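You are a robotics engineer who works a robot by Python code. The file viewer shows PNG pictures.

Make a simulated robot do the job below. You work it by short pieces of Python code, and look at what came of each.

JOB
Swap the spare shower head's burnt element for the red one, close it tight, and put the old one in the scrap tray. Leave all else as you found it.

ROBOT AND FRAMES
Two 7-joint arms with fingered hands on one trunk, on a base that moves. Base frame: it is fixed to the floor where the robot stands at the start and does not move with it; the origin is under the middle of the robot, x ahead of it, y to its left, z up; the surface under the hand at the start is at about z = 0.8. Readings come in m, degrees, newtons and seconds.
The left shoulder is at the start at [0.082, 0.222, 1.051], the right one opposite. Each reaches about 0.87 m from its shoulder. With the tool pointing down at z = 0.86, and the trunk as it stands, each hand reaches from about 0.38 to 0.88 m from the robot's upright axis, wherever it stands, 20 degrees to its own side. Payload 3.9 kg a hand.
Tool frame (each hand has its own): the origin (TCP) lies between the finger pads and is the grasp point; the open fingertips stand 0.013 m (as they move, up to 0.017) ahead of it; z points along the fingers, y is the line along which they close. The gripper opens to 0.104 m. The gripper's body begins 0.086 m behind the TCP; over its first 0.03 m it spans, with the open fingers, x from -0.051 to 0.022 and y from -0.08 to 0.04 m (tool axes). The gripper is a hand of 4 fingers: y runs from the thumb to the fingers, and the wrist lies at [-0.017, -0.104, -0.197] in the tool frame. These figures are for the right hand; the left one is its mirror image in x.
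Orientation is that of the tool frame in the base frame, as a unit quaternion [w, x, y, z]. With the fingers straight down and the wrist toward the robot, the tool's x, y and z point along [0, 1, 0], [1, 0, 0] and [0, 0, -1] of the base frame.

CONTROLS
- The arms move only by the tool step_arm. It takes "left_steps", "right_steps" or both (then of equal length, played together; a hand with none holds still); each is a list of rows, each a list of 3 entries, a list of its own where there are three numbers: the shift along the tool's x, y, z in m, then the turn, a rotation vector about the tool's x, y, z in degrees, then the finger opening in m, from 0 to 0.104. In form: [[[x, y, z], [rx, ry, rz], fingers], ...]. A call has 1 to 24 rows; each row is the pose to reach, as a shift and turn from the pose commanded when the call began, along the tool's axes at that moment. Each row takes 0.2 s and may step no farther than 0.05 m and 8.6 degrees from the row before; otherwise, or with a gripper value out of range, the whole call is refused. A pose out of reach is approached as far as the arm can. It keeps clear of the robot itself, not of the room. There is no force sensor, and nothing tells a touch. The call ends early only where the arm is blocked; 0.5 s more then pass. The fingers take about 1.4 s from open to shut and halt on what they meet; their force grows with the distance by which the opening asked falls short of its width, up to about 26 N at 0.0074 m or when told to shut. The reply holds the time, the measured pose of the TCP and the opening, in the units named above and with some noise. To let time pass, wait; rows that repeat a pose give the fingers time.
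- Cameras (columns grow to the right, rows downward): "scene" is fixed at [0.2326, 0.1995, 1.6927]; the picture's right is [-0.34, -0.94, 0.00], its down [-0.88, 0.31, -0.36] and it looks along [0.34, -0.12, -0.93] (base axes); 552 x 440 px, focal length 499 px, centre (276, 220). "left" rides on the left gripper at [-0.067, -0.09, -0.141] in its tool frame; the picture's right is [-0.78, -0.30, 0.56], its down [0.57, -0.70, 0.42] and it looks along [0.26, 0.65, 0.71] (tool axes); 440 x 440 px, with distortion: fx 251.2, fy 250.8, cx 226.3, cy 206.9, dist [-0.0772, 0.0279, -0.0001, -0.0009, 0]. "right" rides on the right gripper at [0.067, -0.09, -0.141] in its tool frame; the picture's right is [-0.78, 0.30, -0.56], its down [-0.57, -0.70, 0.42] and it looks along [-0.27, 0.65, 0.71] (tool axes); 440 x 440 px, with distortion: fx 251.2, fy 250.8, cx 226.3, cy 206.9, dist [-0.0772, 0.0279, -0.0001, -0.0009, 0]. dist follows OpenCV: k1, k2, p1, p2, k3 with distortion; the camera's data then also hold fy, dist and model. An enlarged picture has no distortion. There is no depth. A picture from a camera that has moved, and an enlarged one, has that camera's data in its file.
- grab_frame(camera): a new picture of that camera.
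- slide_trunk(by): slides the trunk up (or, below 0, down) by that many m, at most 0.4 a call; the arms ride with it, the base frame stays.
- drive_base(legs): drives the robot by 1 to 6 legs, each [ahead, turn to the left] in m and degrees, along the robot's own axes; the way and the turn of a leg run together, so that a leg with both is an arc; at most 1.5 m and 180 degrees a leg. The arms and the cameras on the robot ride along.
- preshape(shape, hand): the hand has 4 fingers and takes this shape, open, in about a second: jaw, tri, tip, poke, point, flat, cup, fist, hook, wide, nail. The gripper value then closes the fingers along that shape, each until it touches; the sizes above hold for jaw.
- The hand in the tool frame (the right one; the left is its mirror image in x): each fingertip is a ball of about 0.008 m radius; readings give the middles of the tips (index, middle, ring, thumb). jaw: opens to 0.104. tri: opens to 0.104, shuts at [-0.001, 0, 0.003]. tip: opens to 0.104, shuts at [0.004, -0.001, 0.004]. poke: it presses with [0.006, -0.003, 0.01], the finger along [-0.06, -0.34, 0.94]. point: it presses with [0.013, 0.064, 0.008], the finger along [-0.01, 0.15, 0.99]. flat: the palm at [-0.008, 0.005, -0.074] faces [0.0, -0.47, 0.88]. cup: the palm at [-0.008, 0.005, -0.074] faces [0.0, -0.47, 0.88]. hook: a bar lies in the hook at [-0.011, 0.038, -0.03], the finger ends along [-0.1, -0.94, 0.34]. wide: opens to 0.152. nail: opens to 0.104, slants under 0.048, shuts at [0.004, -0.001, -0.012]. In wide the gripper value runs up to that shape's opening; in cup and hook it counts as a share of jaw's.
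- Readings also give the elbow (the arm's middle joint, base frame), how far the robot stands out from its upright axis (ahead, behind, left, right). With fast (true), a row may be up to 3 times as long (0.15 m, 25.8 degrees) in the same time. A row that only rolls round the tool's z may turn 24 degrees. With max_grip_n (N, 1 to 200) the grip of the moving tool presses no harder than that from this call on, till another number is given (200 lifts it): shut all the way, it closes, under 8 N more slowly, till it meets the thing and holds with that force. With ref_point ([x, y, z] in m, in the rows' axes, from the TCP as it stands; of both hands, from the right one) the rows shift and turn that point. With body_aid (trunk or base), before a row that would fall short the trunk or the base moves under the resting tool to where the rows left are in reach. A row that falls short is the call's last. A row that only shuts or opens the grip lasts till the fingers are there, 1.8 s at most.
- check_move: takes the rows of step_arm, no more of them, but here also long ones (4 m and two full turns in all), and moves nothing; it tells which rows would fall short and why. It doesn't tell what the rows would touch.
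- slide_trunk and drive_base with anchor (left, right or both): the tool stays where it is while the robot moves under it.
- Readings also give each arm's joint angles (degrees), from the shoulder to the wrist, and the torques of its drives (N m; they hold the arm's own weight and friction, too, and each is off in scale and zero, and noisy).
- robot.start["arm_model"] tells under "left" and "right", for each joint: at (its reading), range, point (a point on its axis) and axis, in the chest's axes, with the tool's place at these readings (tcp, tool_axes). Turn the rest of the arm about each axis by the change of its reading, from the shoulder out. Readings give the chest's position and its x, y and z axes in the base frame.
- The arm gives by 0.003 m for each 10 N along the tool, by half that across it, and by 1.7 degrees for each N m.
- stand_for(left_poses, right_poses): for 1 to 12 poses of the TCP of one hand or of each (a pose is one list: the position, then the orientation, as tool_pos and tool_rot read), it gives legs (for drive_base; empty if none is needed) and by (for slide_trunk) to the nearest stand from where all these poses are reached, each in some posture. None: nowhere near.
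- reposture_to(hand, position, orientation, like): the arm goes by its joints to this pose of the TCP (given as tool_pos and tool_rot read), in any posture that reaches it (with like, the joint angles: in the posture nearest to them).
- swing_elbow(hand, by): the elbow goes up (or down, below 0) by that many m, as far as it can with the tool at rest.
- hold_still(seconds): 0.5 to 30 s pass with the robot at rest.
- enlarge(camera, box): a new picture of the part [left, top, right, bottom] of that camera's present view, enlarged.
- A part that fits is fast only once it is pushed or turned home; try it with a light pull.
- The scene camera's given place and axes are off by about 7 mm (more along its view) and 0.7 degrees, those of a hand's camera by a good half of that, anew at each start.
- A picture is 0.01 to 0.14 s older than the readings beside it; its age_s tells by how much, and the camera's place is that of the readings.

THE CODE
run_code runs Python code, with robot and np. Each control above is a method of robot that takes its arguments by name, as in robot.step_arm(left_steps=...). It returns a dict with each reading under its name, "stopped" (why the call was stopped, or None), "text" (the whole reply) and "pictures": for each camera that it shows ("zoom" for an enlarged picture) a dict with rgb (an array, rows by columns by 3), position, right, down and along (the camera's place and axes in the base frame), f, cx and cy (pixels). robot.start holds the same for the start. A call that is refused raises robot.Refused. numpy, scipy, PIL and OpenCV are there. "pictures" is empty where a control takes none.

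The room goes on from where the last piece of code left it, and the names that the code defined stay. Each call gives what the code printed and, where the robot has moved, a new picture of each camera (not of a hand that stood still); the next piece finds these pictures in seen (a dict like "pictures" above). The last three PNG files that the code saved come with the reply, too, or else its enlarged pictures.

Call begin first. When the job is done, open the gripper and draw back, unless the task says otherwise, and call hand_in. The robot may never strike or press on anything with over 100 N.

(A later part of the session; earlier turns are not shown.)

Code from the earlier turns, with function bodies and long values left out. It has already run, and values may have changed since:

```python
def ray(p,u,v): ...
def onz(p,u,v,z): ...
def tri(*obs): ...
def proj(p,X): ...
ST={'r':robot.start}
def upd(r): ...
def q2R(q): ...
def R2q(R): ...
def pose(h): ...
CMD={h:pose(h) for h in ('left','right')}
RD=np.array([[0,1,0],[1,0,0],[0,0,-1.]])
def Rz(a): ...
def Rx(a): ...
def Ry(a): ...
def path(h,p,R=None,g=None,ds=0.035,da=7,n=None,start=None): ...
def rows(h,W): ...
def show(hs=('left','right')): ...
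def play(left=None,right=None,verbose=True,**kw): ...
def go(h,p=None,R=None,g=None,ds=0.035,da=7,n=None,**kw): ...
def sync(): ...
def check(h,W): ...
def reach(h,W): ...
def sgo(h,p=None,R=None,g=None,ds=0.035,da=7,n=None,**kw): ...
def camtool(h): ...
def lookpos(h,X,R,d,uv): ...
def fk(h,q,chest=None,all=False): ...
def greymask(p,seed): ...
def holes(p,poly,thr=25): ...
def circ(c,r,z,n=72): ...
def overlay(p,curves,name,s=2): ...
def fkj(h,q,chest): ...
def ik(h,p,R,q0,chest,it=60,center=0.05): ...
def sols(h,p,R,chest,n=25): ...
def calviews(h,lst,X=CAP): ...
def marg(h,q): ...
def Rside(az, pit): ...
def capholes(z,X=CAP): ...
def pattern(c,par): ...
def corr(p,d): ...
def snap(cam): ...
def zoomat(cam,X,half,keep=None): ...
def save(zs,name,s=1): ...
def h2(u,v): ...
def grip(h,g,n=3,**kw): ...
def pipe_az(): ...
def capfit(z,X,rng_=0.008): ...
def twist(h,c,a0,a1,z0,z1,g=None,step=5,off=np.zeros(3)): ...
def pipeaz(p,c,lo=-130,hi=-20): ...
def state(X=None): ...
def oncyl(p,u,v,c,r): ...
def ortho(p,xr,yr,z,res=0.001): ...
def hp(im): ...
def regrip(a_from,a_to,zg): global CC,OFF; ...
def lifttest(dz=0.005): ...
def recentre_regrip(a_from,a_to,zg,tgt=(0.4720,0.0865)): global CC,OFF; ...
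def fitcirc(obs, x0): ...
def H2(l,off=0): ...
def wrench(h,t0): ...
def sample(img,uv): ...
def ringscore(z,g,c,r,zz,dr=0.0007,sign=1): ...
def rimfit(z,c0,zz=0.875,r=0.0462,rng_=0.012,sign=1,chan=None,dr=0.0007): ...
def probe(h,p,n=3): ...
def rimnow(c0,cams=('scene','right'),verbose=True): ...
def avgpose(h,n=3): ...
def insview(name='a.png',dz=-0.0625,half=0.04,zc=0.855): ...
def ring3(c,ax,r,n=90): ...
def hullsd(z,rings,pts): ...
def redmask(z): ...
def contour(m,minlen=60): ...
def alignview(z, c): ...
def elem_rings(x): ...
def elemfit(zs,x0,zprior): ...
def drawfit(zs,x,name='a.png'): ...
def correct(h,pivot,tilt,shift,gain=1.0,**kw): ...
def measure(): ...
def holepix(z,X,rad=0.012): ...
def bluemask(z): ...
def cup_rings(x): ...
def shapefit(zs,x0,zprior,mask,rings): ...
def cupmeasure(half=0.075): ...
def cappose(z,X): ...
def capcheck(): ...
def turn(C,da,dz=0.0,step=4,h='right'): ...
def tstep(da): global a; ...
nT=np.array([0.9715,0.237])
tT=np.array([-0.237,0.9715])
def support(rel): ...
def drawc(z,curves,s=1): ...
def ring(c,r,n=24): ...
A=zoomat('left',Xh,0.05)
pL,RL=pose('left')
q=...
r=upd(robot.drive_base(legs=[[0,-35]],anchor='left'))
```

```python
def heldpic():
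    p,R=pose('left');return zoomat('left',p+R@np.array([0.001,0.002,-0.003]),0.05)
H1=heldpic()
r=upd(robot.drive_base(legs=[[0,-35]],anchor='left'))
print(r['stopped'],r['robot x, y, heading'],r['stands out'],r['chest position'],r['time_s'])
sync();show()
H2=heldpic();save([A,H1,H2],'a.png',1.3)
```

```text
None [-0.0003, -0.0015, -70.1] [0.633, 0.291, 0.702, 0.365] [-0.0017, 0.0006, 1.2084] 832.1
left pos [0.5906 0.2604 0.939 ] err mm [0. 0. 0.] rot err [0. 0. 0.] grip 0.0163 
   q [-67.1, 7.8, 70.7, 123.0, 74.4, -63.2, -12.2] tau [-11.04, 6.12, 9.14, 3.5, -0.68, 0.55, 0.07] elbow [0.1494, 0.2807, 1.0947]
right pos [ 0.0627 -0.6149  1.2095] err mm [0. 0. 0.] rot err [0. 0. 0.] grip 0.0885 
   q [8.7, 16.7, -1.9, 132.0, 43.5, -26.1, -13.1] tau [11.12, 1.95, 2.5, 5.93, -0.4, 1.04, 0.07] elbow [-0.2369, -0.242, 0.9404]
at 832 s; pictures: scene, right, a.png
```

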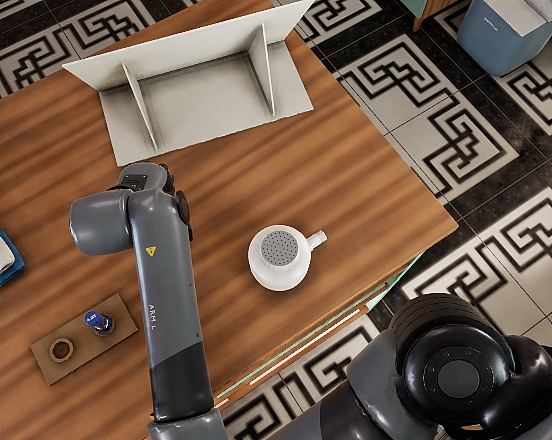

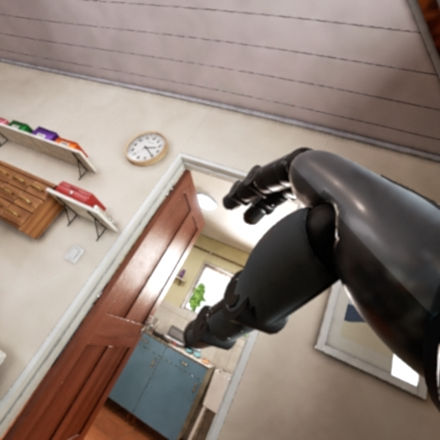

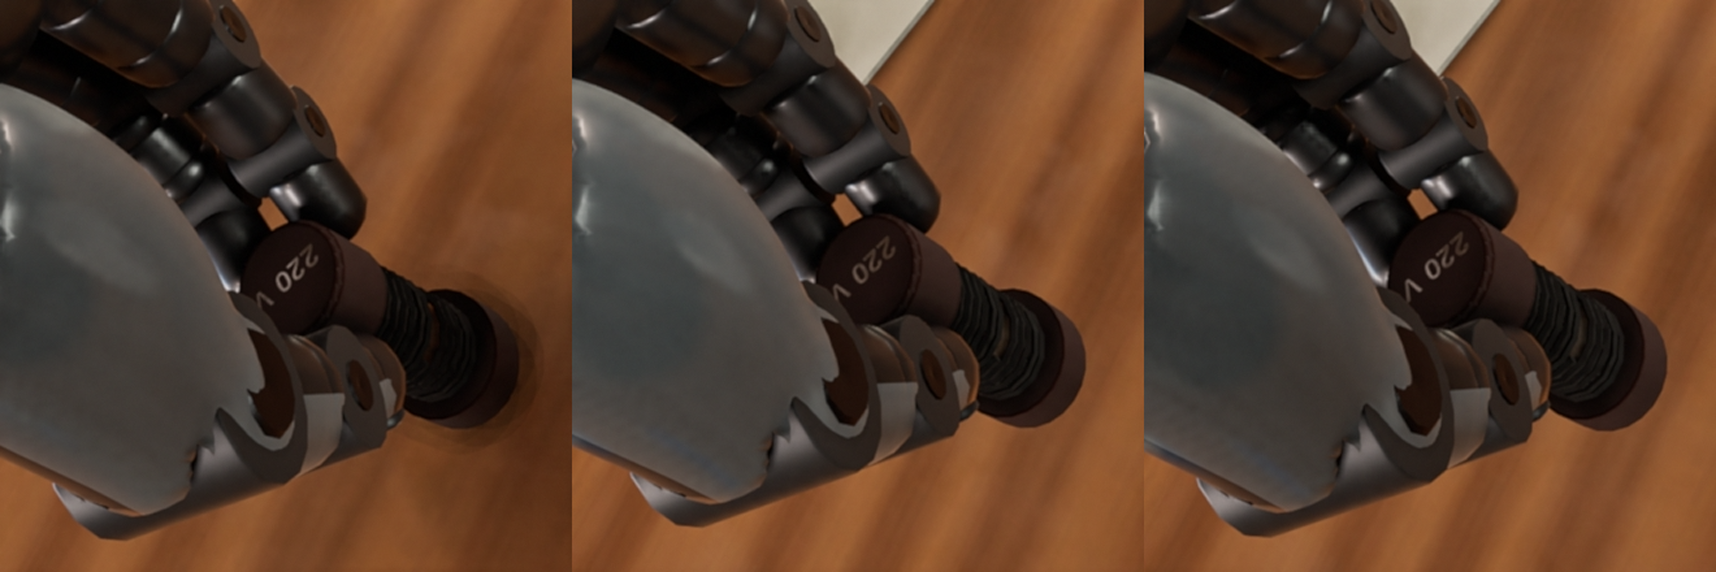

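```python
cands=[]
def walk(o,name,d=0):
    if isinstance(o,dict):
        if 'rgb' in o and 'position' in o: cands.append((name,o));return
        if d<3:
            for k,v in o.items(): walk(v,f'{name}[{k!r}]',d+1)
    elif isinstance(o,(list,tuple)) and d<3 and len(o)<50:
        for i,v in enumerate(o): walk(v,f'{name}[{i}]',d+1)
for k,v in list(globals().items()):
    if k not in('cands',) and not k.startswith('__'): walk(v,k)
print(len(cands))
F=np.array([[-0.05,0.55,0],[-0.1,0.75,0]])
good=[];seen_ids=set()
for n_,p in cands:
    if id(p['rgb']) in seen_ids: continue
    seen_ids.add(id(p['rgb']))
    c=(F-np.array(p['position']));c/=np.linalg.norm(c,axis=1)[:,None]
    if (c@np.array(p['along'])).min()>0.62:
        uv=proj(p,F);H_,W_=p['rgb'].shape[:2]
        if ((uv[:,0]>0)&(uv[:,0]<W_)&(uv[:,1]>0)&(uv[:,1]<H_)).any(): good.append((n_,p));print(n_,uv.round(0).tolist(),np.round(p['position'],2))
```

```text
140
VIEWS[4] [[38.0, 154.0], [56.0, 119.0]] [0.4  0.11 1.2 ]
VIEWS[6] [[1.0, 171.0], [14.0, 135.0]] [ 0.38 -0.09  1.24]
VIEWS[7] [[1.0, 171.0], [14.0, 135.0]] [ 0.38 -0.09  1.24]
VIEWS[8] [[107.0, 175.0], [138.0, 159.0]] [0.5  0.03 1.14]
VIEWS[9] [[172.0, 227.0], [203.0, 222.0]] [0.48 0.03 1.17]
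VIEWS[10] [[103.0, 92.0], [126.0, 68.0]] [ 0.53 -0.06  1.16]
A2 [[385.0, 434.0], [328.0, 400.0]] [0.26 0.59 1.29]
at 832 s; pictures: none, as the robot has not moved
```

```python
def foot(x,y,hd):
    pts=[]
    for a,b in [((-1,-1),(1,-1)),((1,-1),(1,1)),((1,1),(-1,1)),((-1,1),(-1,-1))]:
        for s in np.linspace(0,1,12): pts.append([(a[0]+(b[0]-a[0])*s)*0.235,(a[1]+(b[1]-a[1])*s)*0.21,0])
    return np.array(pts)@Rz(hd).T+[x,y,0]
FP=foot(-0.02,0.45,-76.3)
save([drawc(dict(good)[k],[FP],1.5) for k in ['VIEWS[8]','VIEWS[9]','A2']],'a.png')
```

```text
at 832 s; pictures: a.png
```

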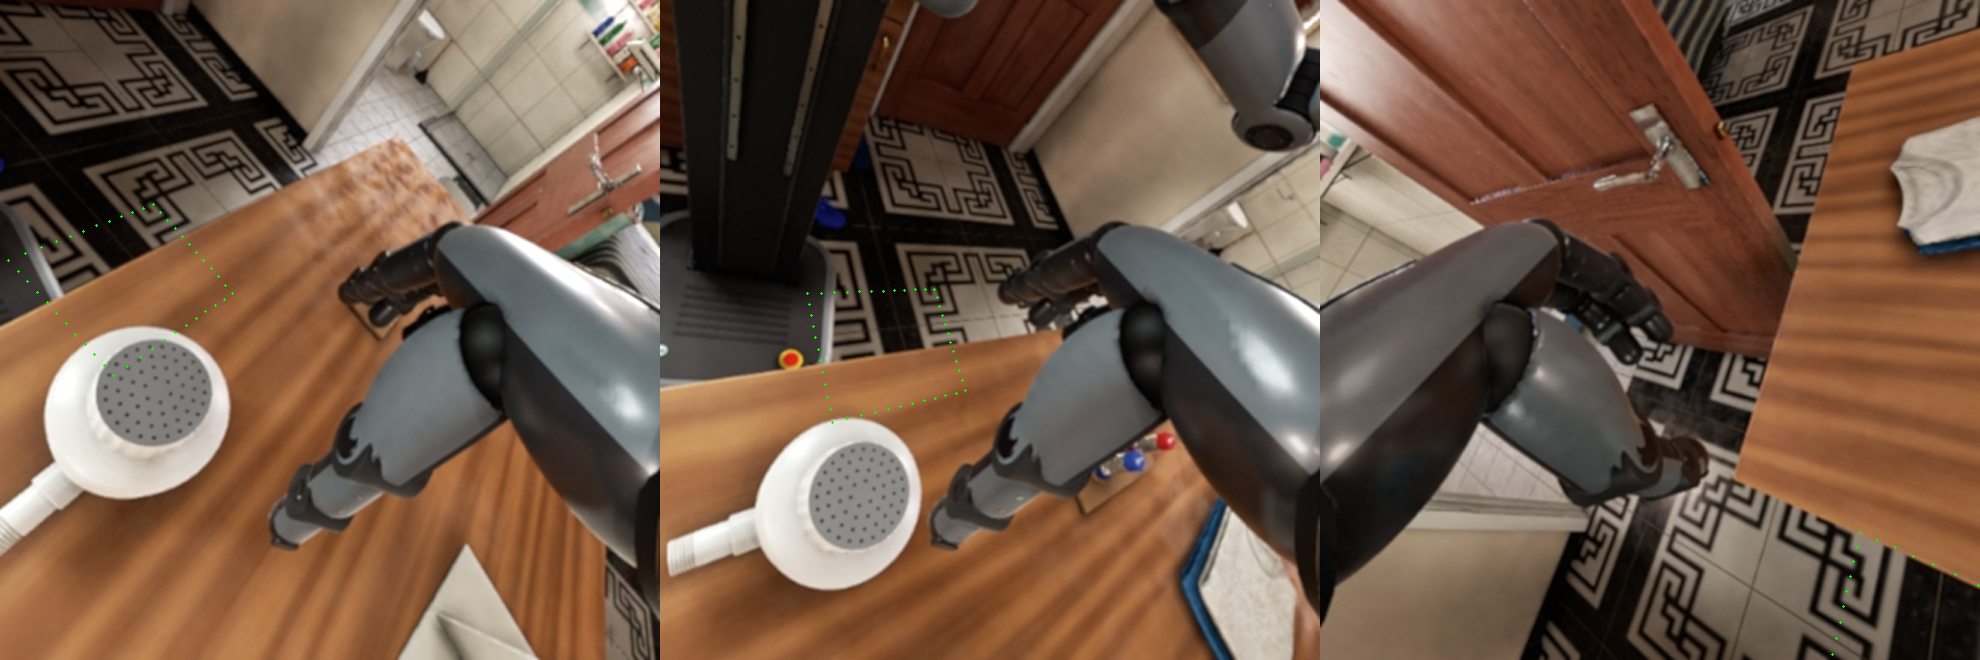

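```python
p,R=CMD['left']
sgo('left',[0.61,0.24,0.965],Rz(-15)@RD,ds=0.015,verbose=False)
hd=ST['r']['robot x, y, heading'][2]
r=upd(robot.drive_base(legs=[[0,-96.3-hd],[-0.225,10]]))
print(r['stopped'],r['robot x, y, heading'],r['stands out'],r['chest position'],r['time_s'])
b=np.array(r['robot x, y, heading'][:2]);print('n',b@nT[:2],'t',b@tT[:2])
sync();show()
```

```text
None [0.0087, 0.2293, -85.9] [0.635, 0.264, 0.712, 0.365] [0.0038, 0.2265, 1.2098] 836.8
n 0.06279615 t 0.22070305
left pos [0.6571 0.2882 0.9659] err mm [0. 0. 0.] rot err [0. 0. 0.] grip 0.0163 
   q [-56.2, 8.7, 77.2, 125.9, 64.0, -73.9, -3.5] tau [-9.37, 6.95, 7.5, 4.33, -0.83, 0.53, 0.17] elbow [0.2476, 0.428, 1.0529]
right pos [-0.1068 -0.3828  1.2071] err mm [0. 0. 0.] rot err [0. 0. 0.] grip 0.0885 
   q [8.7, 16.8, -1.9, 132.0, 43.5, -25.9, -13.1] tau [10.86, 2.69, 2.48, 5.87, -0.3, 1.12, 0.06] elbow [-0.2881, 0.0609, 0.9413]
at 837 s; pictures: scene, right, left
```

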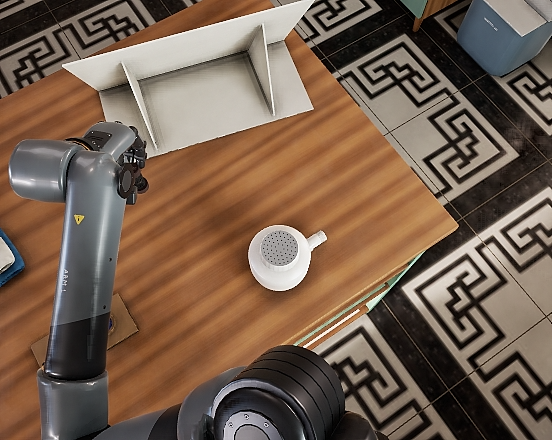

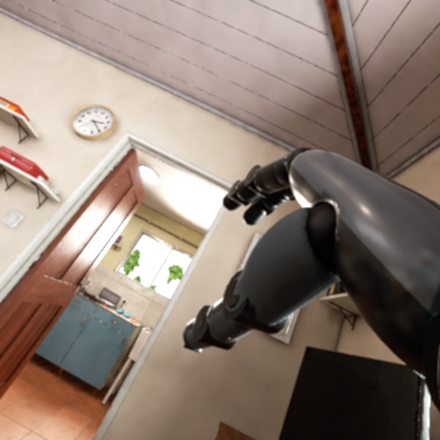

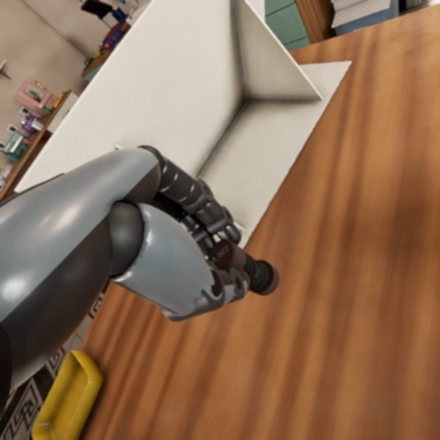

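```python
r=upd(robot.drive_base(legs=[[-0.225,9.6]]))
print(r['stopped'],r['robot x, y, heading'],r['stands out'],r['chest position'],r['time_s'])
b=np.array(r['robot x, y, heading'][:2]);print('n',b@nT[:2],'t',b@tT[:2])
sync();show()
save([snap('left')],'a.png',2)
```

```text
None [-0.0286, 0.4519, -76.1] [0.632, 0.266, 0.712, 0.366] [-0.0298, 0.4512, 1.2092] 838.9
n 0.0793154 t 0.44579905000000003
left pos [0.6031 0.6211 0.965 ] err mm [0. 0. 0.] rot err [0. 0. 0.] grip 0.0163 
   q [-56.2, 8.6, 77.2, 125.9, 64.0, -73.9, -3.5] tau [-9.09, 6.25, 7.38, 4.72, -0.68, 0.67, 0.08] elbow [0.1761, 0.6882, 1.0535]
right pos [-0.037  -0.1664  1.2092] err mm [0. 0. 0.] rot err [0. 0. 0.] grip 0.0885 
   q [8.7, 16.9, -1.9, 132.0, 43.6, -25.9, -13.1] tau [10.75, 2.07, 2.54, 6.04, -0.46, 0.91, 0.1] elbow [-0.2929, 0.2358, 0.9418]
at 839 s; pictures: scene, right, left, a.png
```

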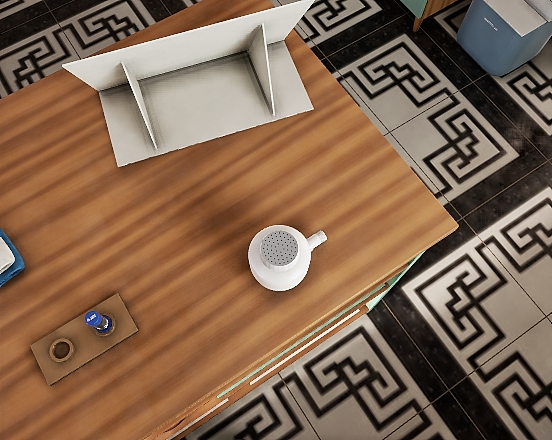

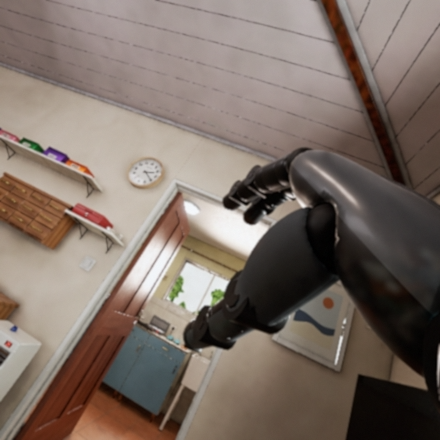

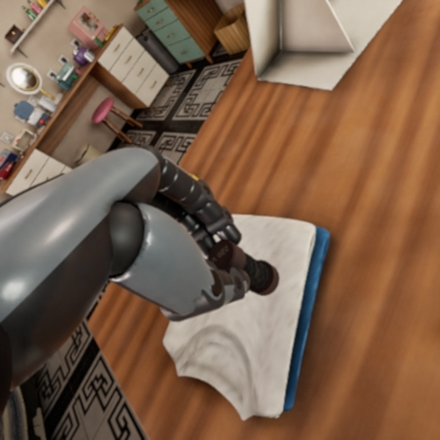

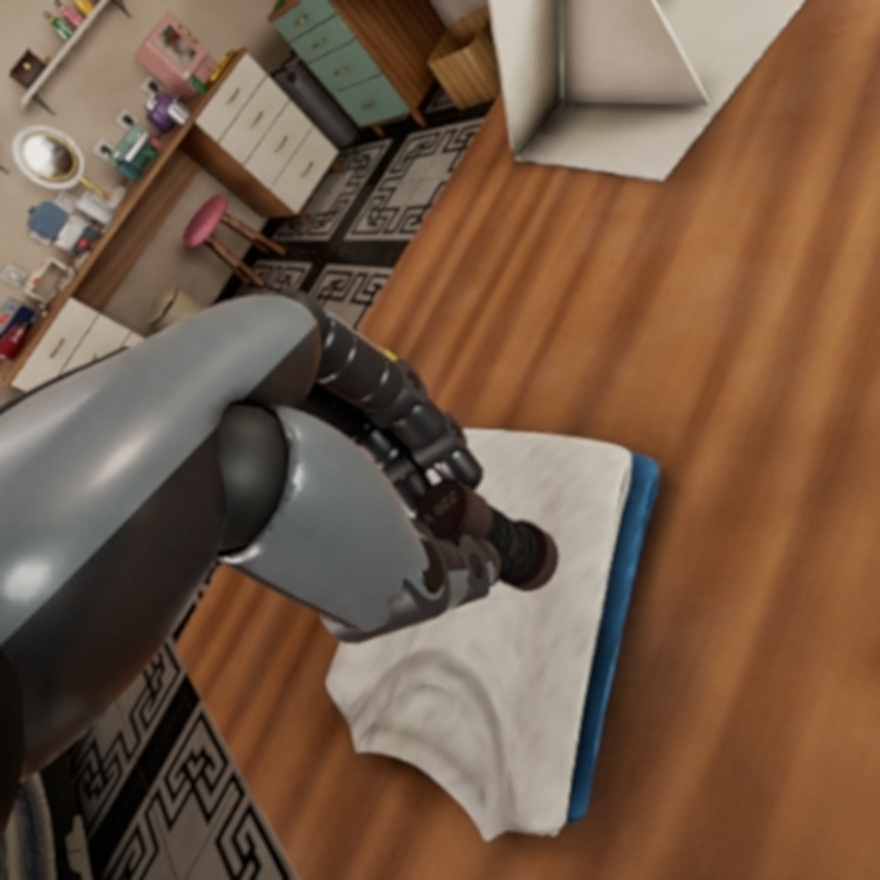

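```python
for tg,az in [((0.80,0.66,0.99),10),((0.86,0.66,0.99),15),((0.90,0.66,0.99),15),((0.908,0.66,0.97),15),((0.908,0.66,0.97),25)]:
    print(tg,az,reach('left',path('left',tg,Rz(az)@RD)))
print(robot.stand_for(left_poses=[[[0.908,0.66,0.866],R2q(Rz(15)@RD)]])['text'] if 0 else '')
r=robot.stand_for(left_poses=[[0.908,0.66,0.866]+R2q(Rz(15)@RD)]);print({k:v for k,v in r.items() if k in('legs','by','text')})
```

```text
(0.8, 0.66, 0.99) 10 True
(0.86, 0.66, 0.99) 15 True
(0.9, 0.66, 0.99) 15 True
(0.908, 0.66, 0.97) 15 True
(0.908, 0.66, 0.97) 25 True

{'text': 'legs: [[0.0, -35.5], [-0.6452, 0.0], [0.0, 35.5]]\nby: -0.1', 'legs': [[0.0, -35.5], [-0.6452, 0.0], [0.0, 35.5]], 'by': -0.1}
at 839 s; pictures: scene
```

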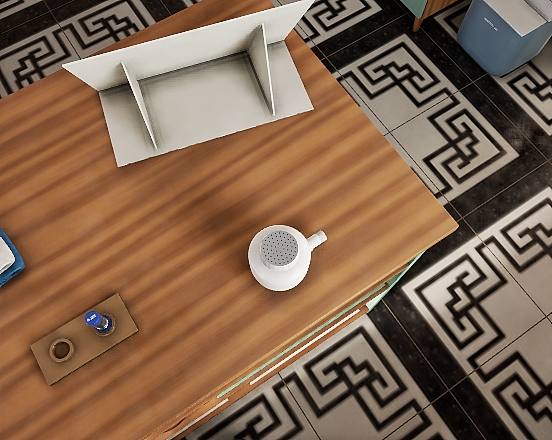

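```python
sgo('left',(0.84,0.67,0.99),Rz(0)@RD,ds=0.025,verbose=False)
upd(robot.hold_still(seconds=0.5));show(['left'])
T1=snap('left')
sgo('left',(0.895,0.70,0.99),Rz(12)@RD,ds=0.02,verbose=False)
upd(robot.hold_still(seconds=0.5));show(['left']);print(ST['r']['chest position'])
T2=snap('left')
save([T1,T2],'a.png',2)
```

```text
left pos [0.8398 0.6686 0.9904] err mm [-0.2 -1.4  0.4] rot err [ 0.2 -0.2  0.2] grip 0.0165 
   q [-39.8, 53.4, 74.5, 66.1, 49.4, -68.8, 5.4] tau [-6.21, 14.56, 6.44, 5.49, -0.93, 0.57, 0.16] elbow [0.3971, 0.6303, 1.1055]
left pos [0.8949 0.6967 0.9899] err mm [-0.1 -3.3 -0.1] rot err [ 0.2 -0.1  0. ] grip 0.0173 
   q [-30.3, 74.7, 63.9, 27.3, 50.9, -57.6, 5.3] tau [-4.8, 19.24, 2.59, 5.14, -0.89, 0.63, 0.08] elbow [0.4608, 0.5645, 1.178]
[-0.029, 0.4496, 1.2083]
at 844 s; pictures: scene, left, a.png
```

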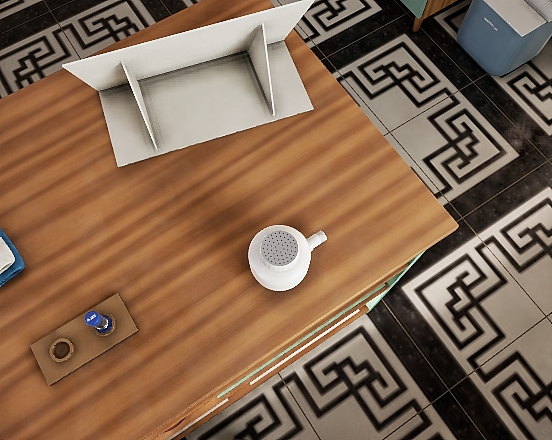

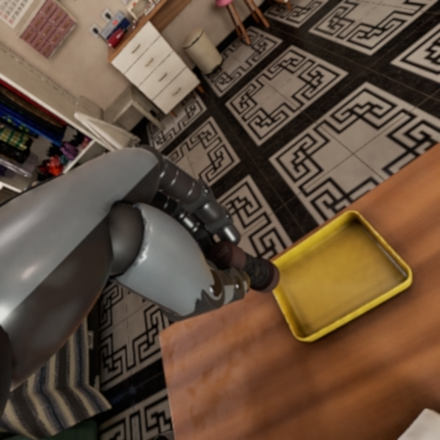

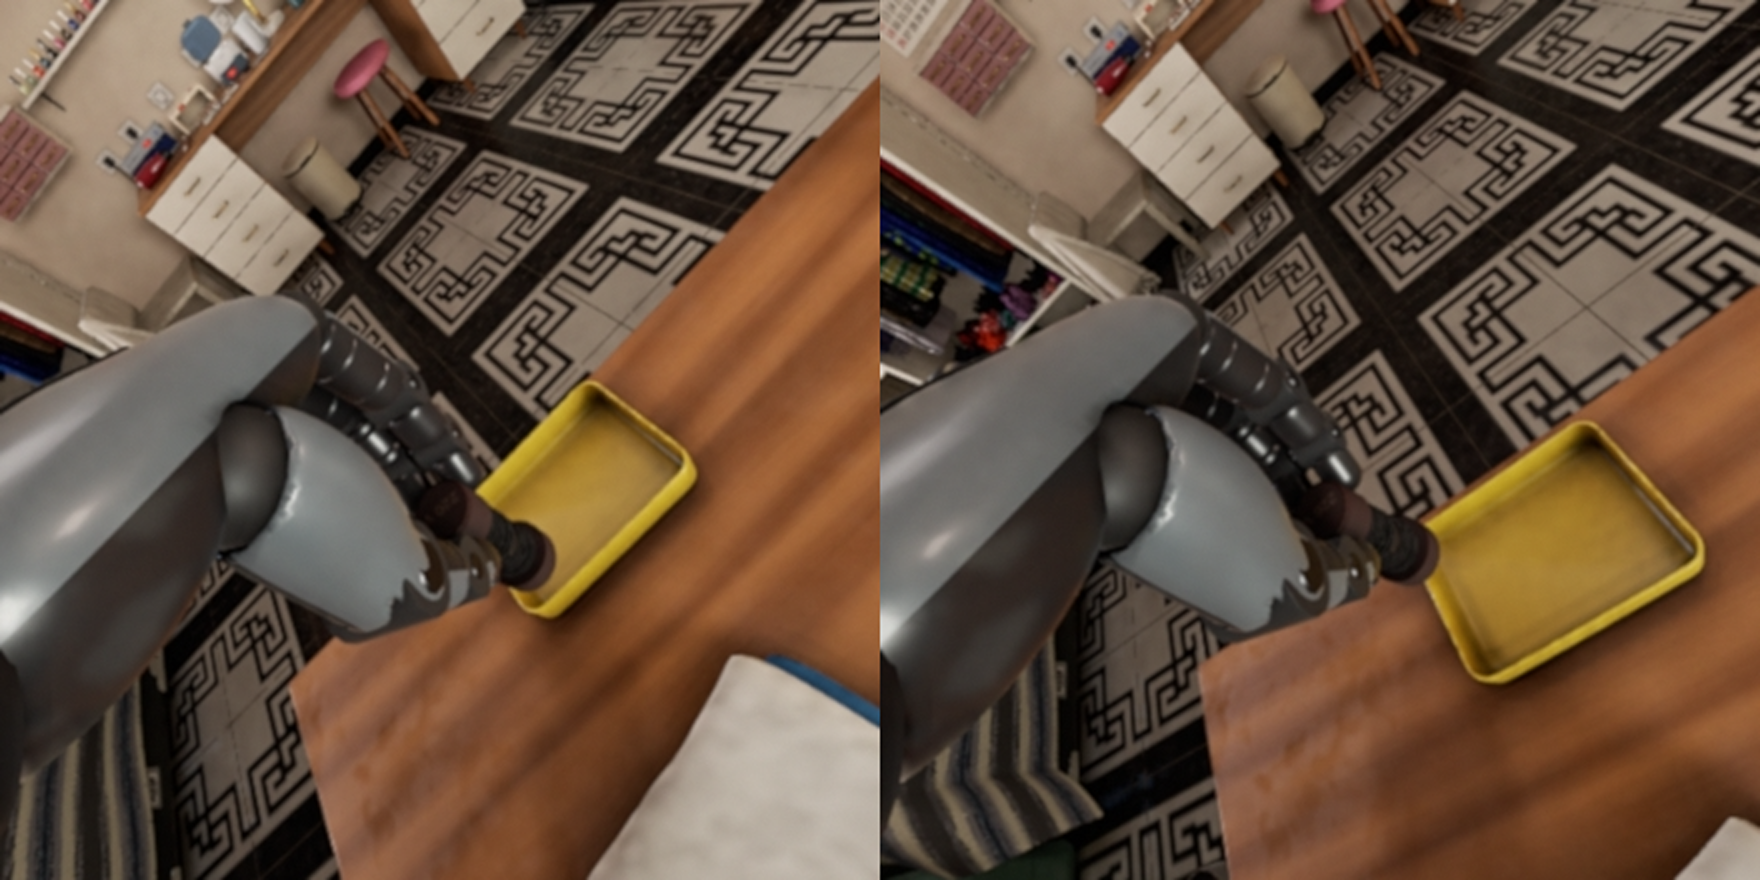

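```python
cs=[]
for a,b in [((592,382),(705,423)),((691,466),(821,548)),((545,611),(611,681))]:
    x,res=tri((T1,*h2(*a)),(T2,*h2(*b)));print(x.round(4),res);cs.append(x)
print('centre',(cs[0]+cs[2])/2,np.linalg.norm(cs[0]-cs[1]),np.linalg.norm(cs[2]-cs[1]))
for z in [0.82,0.825,0.83]:
    print(z,(onz(T2,*h2(705,423),z)+onz(T2,*h2(611,681),z))/2)
for tg,az in [((0.86,0.56,1.03),-30),((0.84,0.52,1.03),-45),((0.82,0.52,1.05),-50),((0.88,0.56,1.03),-20)]:
    print(tg,az,reach('left',path('left',tg,Rz(az)@RD)))
```

```text
[0.9818 0.609  0.8141] [0.001, 0.001]
[0.8937 0.5867 0.796 ] [0.0014, 0.0014]
[0.8541 0.7147 0.8149] [0.0001, 0.0001]
centre [0.918  0.6618 0.8145] 0.09258798936946185 0.1352819272297704
0.82 [0.9161 0.6615 0.82  ]
0.825 [0.9147 0.6608 0.825 ]
0.83 [0.9132 0.66   0.83  ]
(0.86, 0.56, 1.03) -30 True
(0.84, 0.52, 1.03) -45 True
(0.82, 0.52, 1.05) -50 True
(0.88, 0.56, 1.03) -20 True
at 844 s; pictures: scene
```

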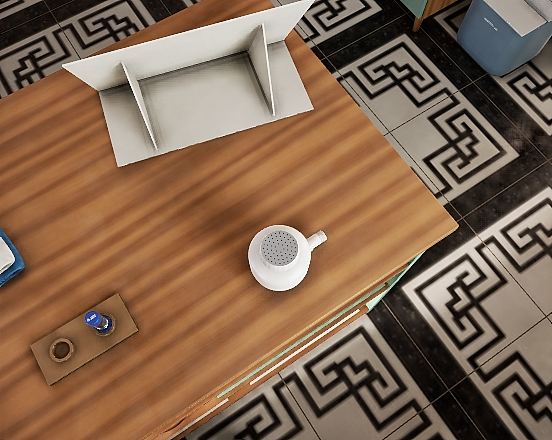

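```python
RT=Rz(14)@RD
sgo('left',(0.909,0.661,0.975),RT,ds=0.015,verbose=False);show(['left'])
r=upd(robot.slide_trunk(by=-0.07));sync();show(['left']);print(ST['r']['chest position'],ST['r']['stands out'])
T3=snap('left')
TRC=np.array([0.916,0.661,0.803])
save([drawc(T3,[ring(TRC,0.014),ring([*pose('left')[0][:2],0.803],0.003,8)],2)],'a.png')
```

```text
left pos [0.9084 0.6594 0.974 ] err mm [-0.6 -1.6 -1. ] rot err [ 0.2 -0.1 -0.2] grip 0.0173 
   q [-24.3, 73.4, 57.3, 30.2, 45.9, -57.3, 13.7] tau [-3.4, 19.54, 2.98, 5.11, -0.96, 0.66, 0.1] elbow [0.4653, 0.5485, 1.1568]
left pos [0.9083 0.6596 0.9057] err mm [0. 0. 0.] rot err [0. 0. 0.] grip 0.0173 
   q [-23.6, 73.9, 57.1, 29.1, 45.9, -56.9, 13.1] tau [-2.22, 19.04, 2.24, 5.26, -1.01, 0.68, 0.14] elbow [0.466, 0.5461, 1.0904]
[-0.0289, 0.45, 1.1402] [0.633, 0.244, 1.017, 0.366]
at 847 s; pictures: scene, right, left, a.png
```

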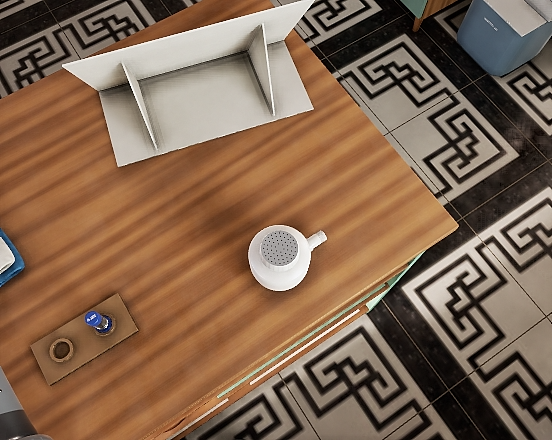

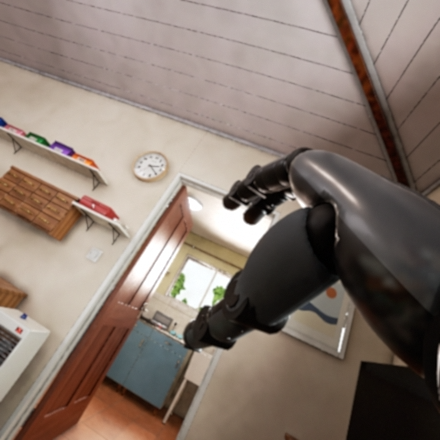

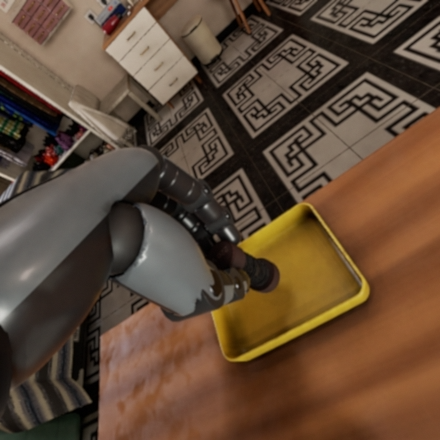

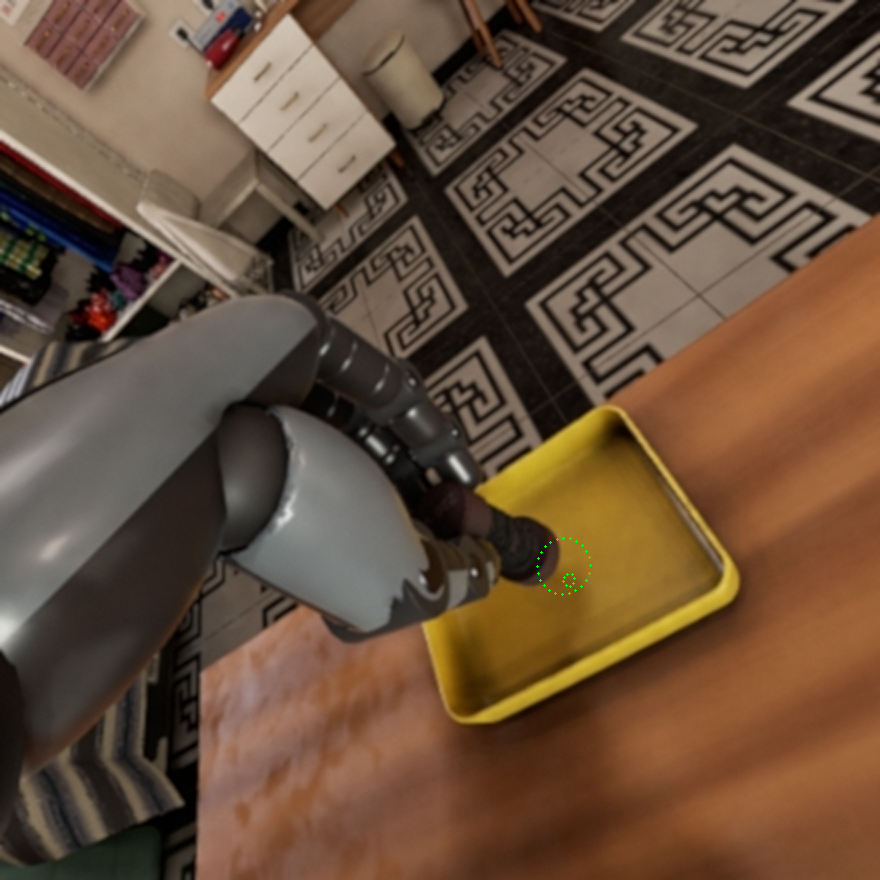

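```python
r=upd(robot.slide_trunk(by=-0.032));sync();show(['left'])
Z=[heldpic()]
for z in [0.868,0.866,0.864]:
    sgo('left',(0.910,0.661,z),RT,n=2,verbose=False);upd(robot.hold_still(seconds=0.5));print(z,pose('left')[0],ST['r']['left_joint torques'],ST['r']['left_fingertips'])
    Z.append(heldpic())
save(Z,'a.png',1.1)
```

```text
left pos [0.909  0.6587 0.8734] err mm [0. 0. 0.] rot err [0. 0. 0.] grip 0.0169 
   q [-24.3, 73.4, 57.2, 30.2, 46.0, -57.2, 13.7] tau [-2.35, 18.88, 2.52, 5.14, -1.04, 0.7, 0.16] elbow [0.4665, 0.5501, 1.0559]
0.868 [0.9095 0.6613 0.8681] [-2.55, 19.94, 2.2, 5.15, -0.93, 0.65, 0.18] [[-0.0085, 0.0167, 0.0041], [0.0113, 0.0148, 0.003], [0.03, -0.0052, -0.0602], [-0.0006, -0.017, 0.0024]]
0.866 [0.9093 0.6611 0.8657] [-2.13, 19.94, 1.93, 5.23, -0.9, 0.53, 0.14] [[-0.0085, 0.0167, 0.0041], [0.0113, 0.0148, 0.003], [0.03, -0.0052, -0.0602], [-0.0006, -0.017, 0.0024]]
0.864 [0.9087 0.6618 0.8658] [-1.87, 17.76, 1.56, 4.15, -0.69, 0.28, 0.11] [[-0.0078, 0.0162, 0.0035], [0.0113, 0.0148, 0.003], [0.0298, -0.0053, -0.0631], [0.0003, -0.0158, 0.0028]]
at 852 s; pictures: scene, right, left, a.png
```

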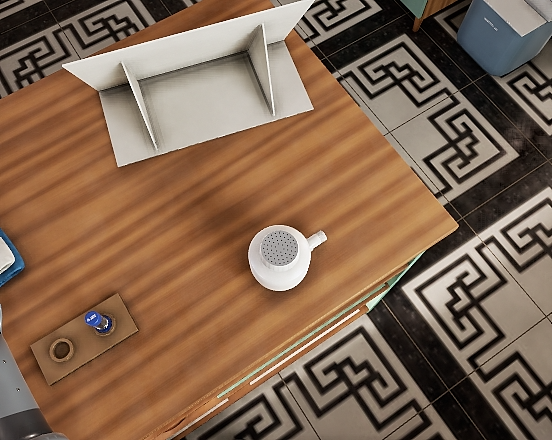

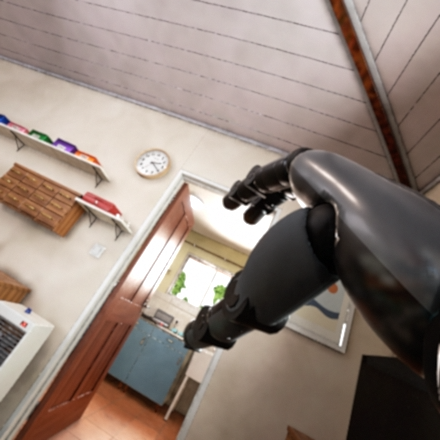

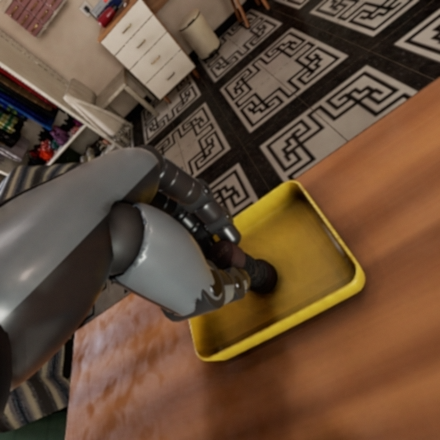

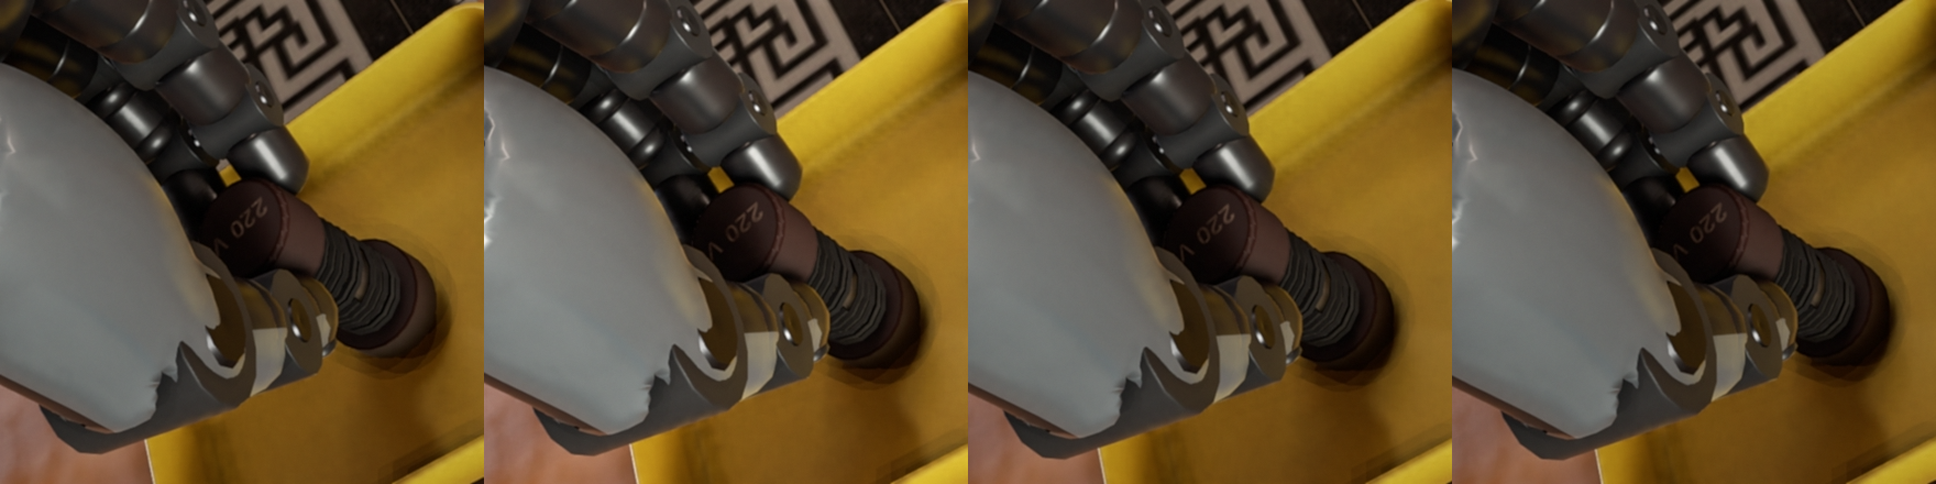

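```python
go('left',(0.910,0.661,0.8652),RT,n=1,verbose=False)
for g in [0.021,0.026,0.034,0.05]:
    grip('left',g,2)
Z=[heldpic()]
r=upd(robot.slide_trunk(by=0.06));sync();show(['left'])
Z.append(zoomat('left',[0.91,0.661,0.83],0.09))
save(Z,'a.png',2)
```

```text
left asked 0.021 width 0.0184 [[-0.0078, 0.0165, 0.004], [0.0107, 0.0153, 0.0029], [0.0298, -0.0053, -0.0631], [0.0012, -0.019, 0.0027]]
left asked 0.026 width 0.0251 [[-0.0095, 0.0198, 0.0037], [0.0116, 0.0198, 0.0031], [0.0301, -0.0063, -0.0553], [-0.0005, -0.0208, 0.0038]]
left asked 0.034 width 0.0328 [[-0.0097, 0.0247, 0.0037], [0.0112, 0.0246, 0.0044], [0.0297, -0.0066, -0.054], [-0.0005, -0.0248, 0.0035]]
left asked 0.05 width 0.0489 [[-0.0096, 0.0331, 0.0038], [0.0112, 0.033, 0.0041], [0.0297, -0.0066, -0.054], [0.001, -0.0333, 0.0024]]
left pos [0.9094 0.6617 0.9245] err mm [0. 0. 0.] rot err [0. 0. 0.] grip 0.0489 
   q [-20.8, 76.0, 54.4, 23.3, 47.7, -54.9, 10.9] tau [-2.95, 19.85, 2.24, 5.38, -0.91, 0.49, 0.21] elbow [0.4733, 0.5391, 1.1248]
at 858 s; pictures: scene, right, left, a.png
```

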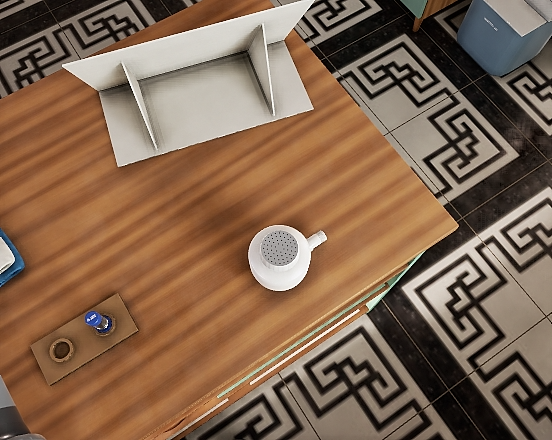

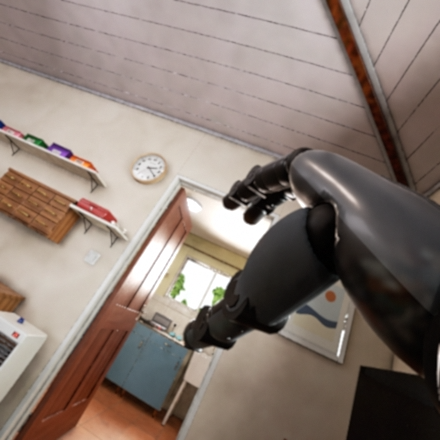

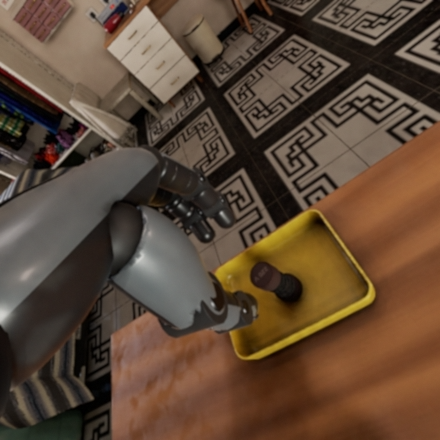

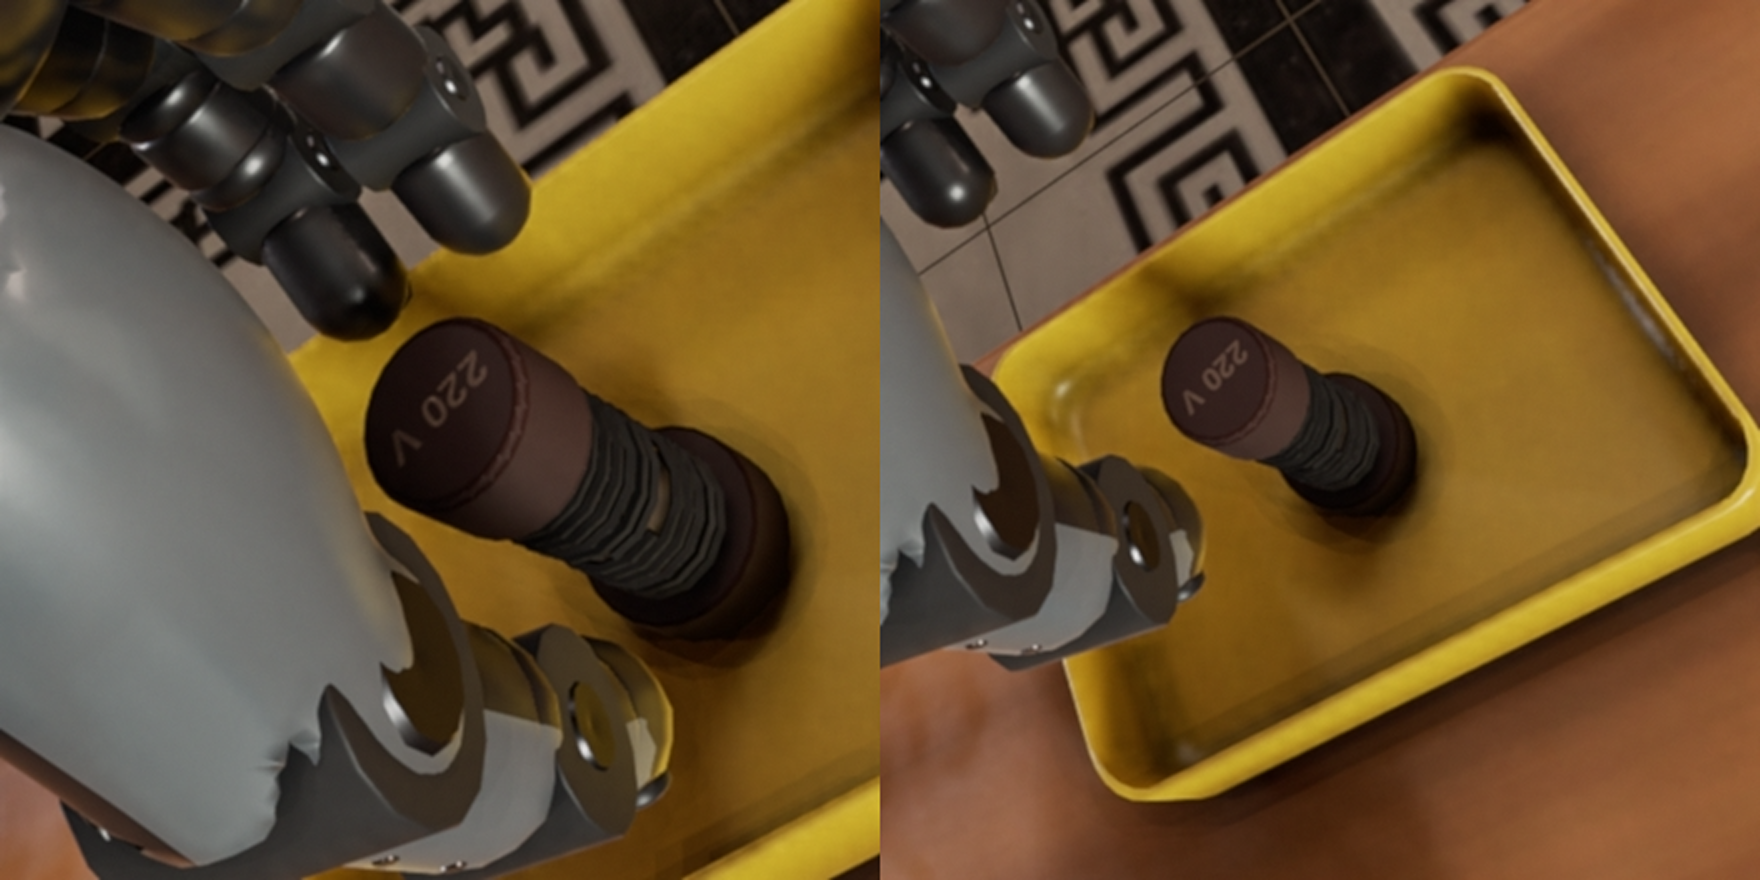

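```python
r=upd(robot.slide_trunk(by=0.25));sync();print(r['chest position'],r['stopped'])
for tg,az in [((0.91,0.50,1.28),-20),((0.89,0.50,1.28),-20),((0.87,0.50,1.27),-20)]:
    if reach('left',path('left',tg,Rz(az)@RD)):
        sgo('left',tg,Rz(az)@RD,0.08,verbose=False);break
show(['left'])
V=snap('left');print(V['position'])
save([V],'a.png',2)
```

```text
[-0.0287, 0.4492, 1.4157] None
left pos [0.9115 0.5026 1.2811] err mm [1.5 2.6 1.1] rot err [-0.1  0.1  0.3] grip 0.0803 
   q [-18.8, 80.1, 58.7, 41.6, 58.7, -72.0, -9.8] tau [-0.36, 19.39, 4.21, 5.06, -0.72, 0.61, 0.18] elbow [0.4777, 0.5291, 1.3934]
[0.8077 0.4703 1.4178]
at 864 s; pictures: scene, right, left, a.png
```

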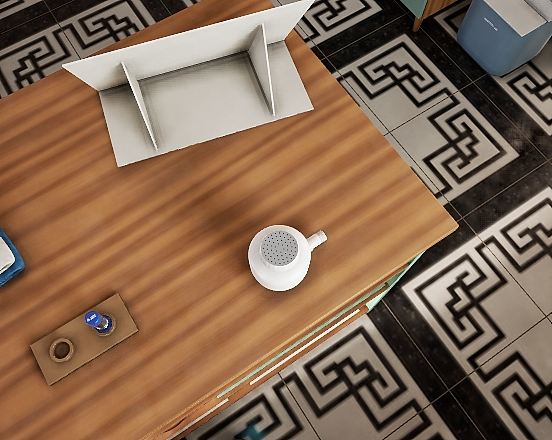

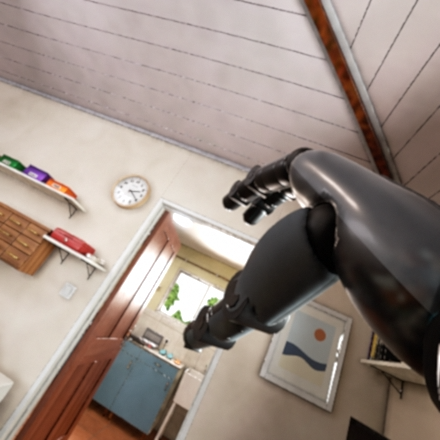

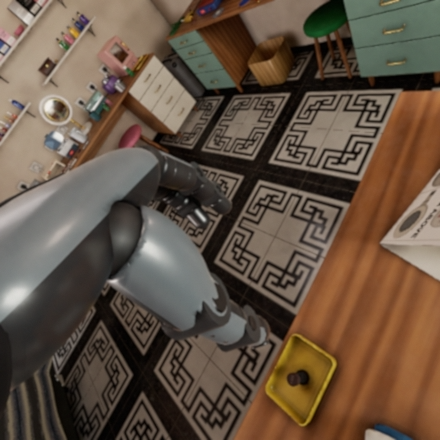

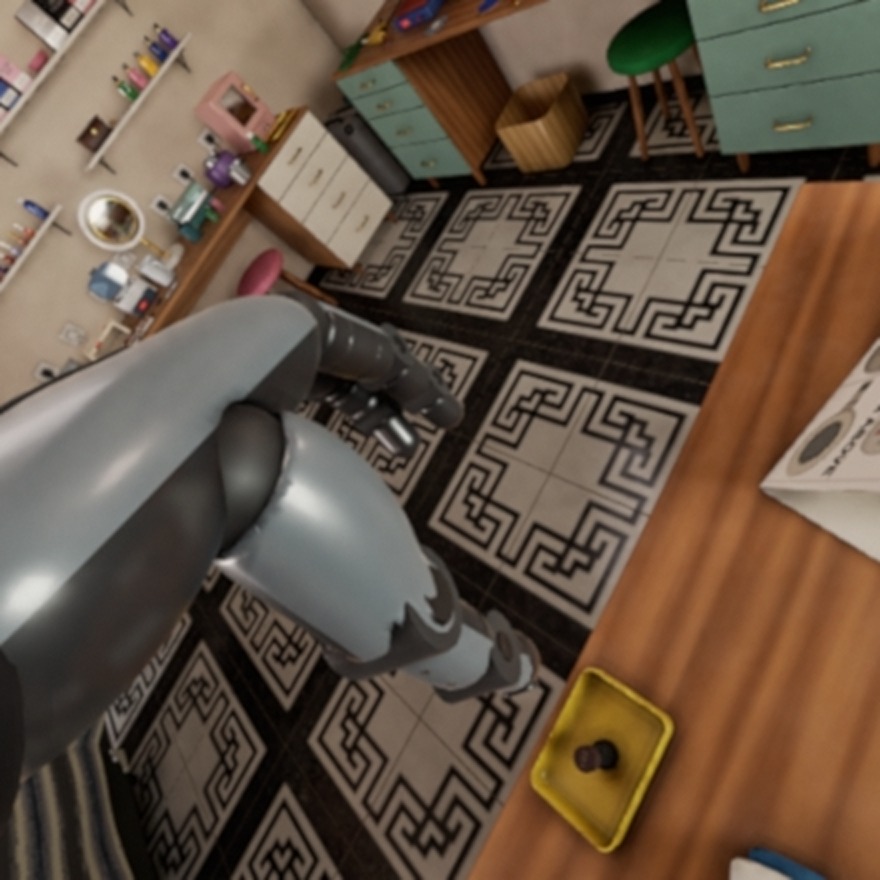

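```python
pics=[]
try:
    sgo('left',(0.84,0.45,1.28),Rz(-45)@RD,0.08,verbose=False);pics.append(snap('left'))
except Exception as e: print(e)
sgo('left',(0.60,0.62,1.22),Rz(-5)@RD,0.09,verbose=False)
upd(robot.hold_still(seconds=2));show();print(ST['r']['stands out'])
pics.append(snap('left'))
save(pics,'a.png',2)
S=snap('scene')
save([robot.start['pictures']['scene']['rgb'],S['rgb']],'b.png',1.7)
save([zoomat('scene',[0.467,0.1,0.87],0.1),zoomat('left',[0.912,0.661,0.82],0.11)],'c.png',1.7)
```

```text
left pos [0.6    0.623  1.2239] err mm [0.  3.  3.9] rot err [ 0.   0.2 -0.3] grip 0.0896 
   q [-37.5, 11.1, 89.4, 130.7, 46.2, -95.5, 7.0] tau [-7.01, 8.41, 4.98, 5.24, -0.7, 0.59, 0.09] elbow [0.2239, 0.6358, 1.2015]
right pos [-0.0348 -0.1679  1.4165] err mm [-0.2  0.8  0.4] rot err [-0.   0.1 -0.1] grip 0.0885 
   q [8.7, 16.8, -1.9, 131.9, 43.6, -25.9, -13.1] tau [10.93, 2.2, 2.58, 5.82, -0.38, 1.02, 0.08] elbow [-0.2898, 0.237, 1.147]
[0.634, 0.244, 0.731, 0.366]
at 869 s; pictures: scene, left, a.png, b.png, c.png
```

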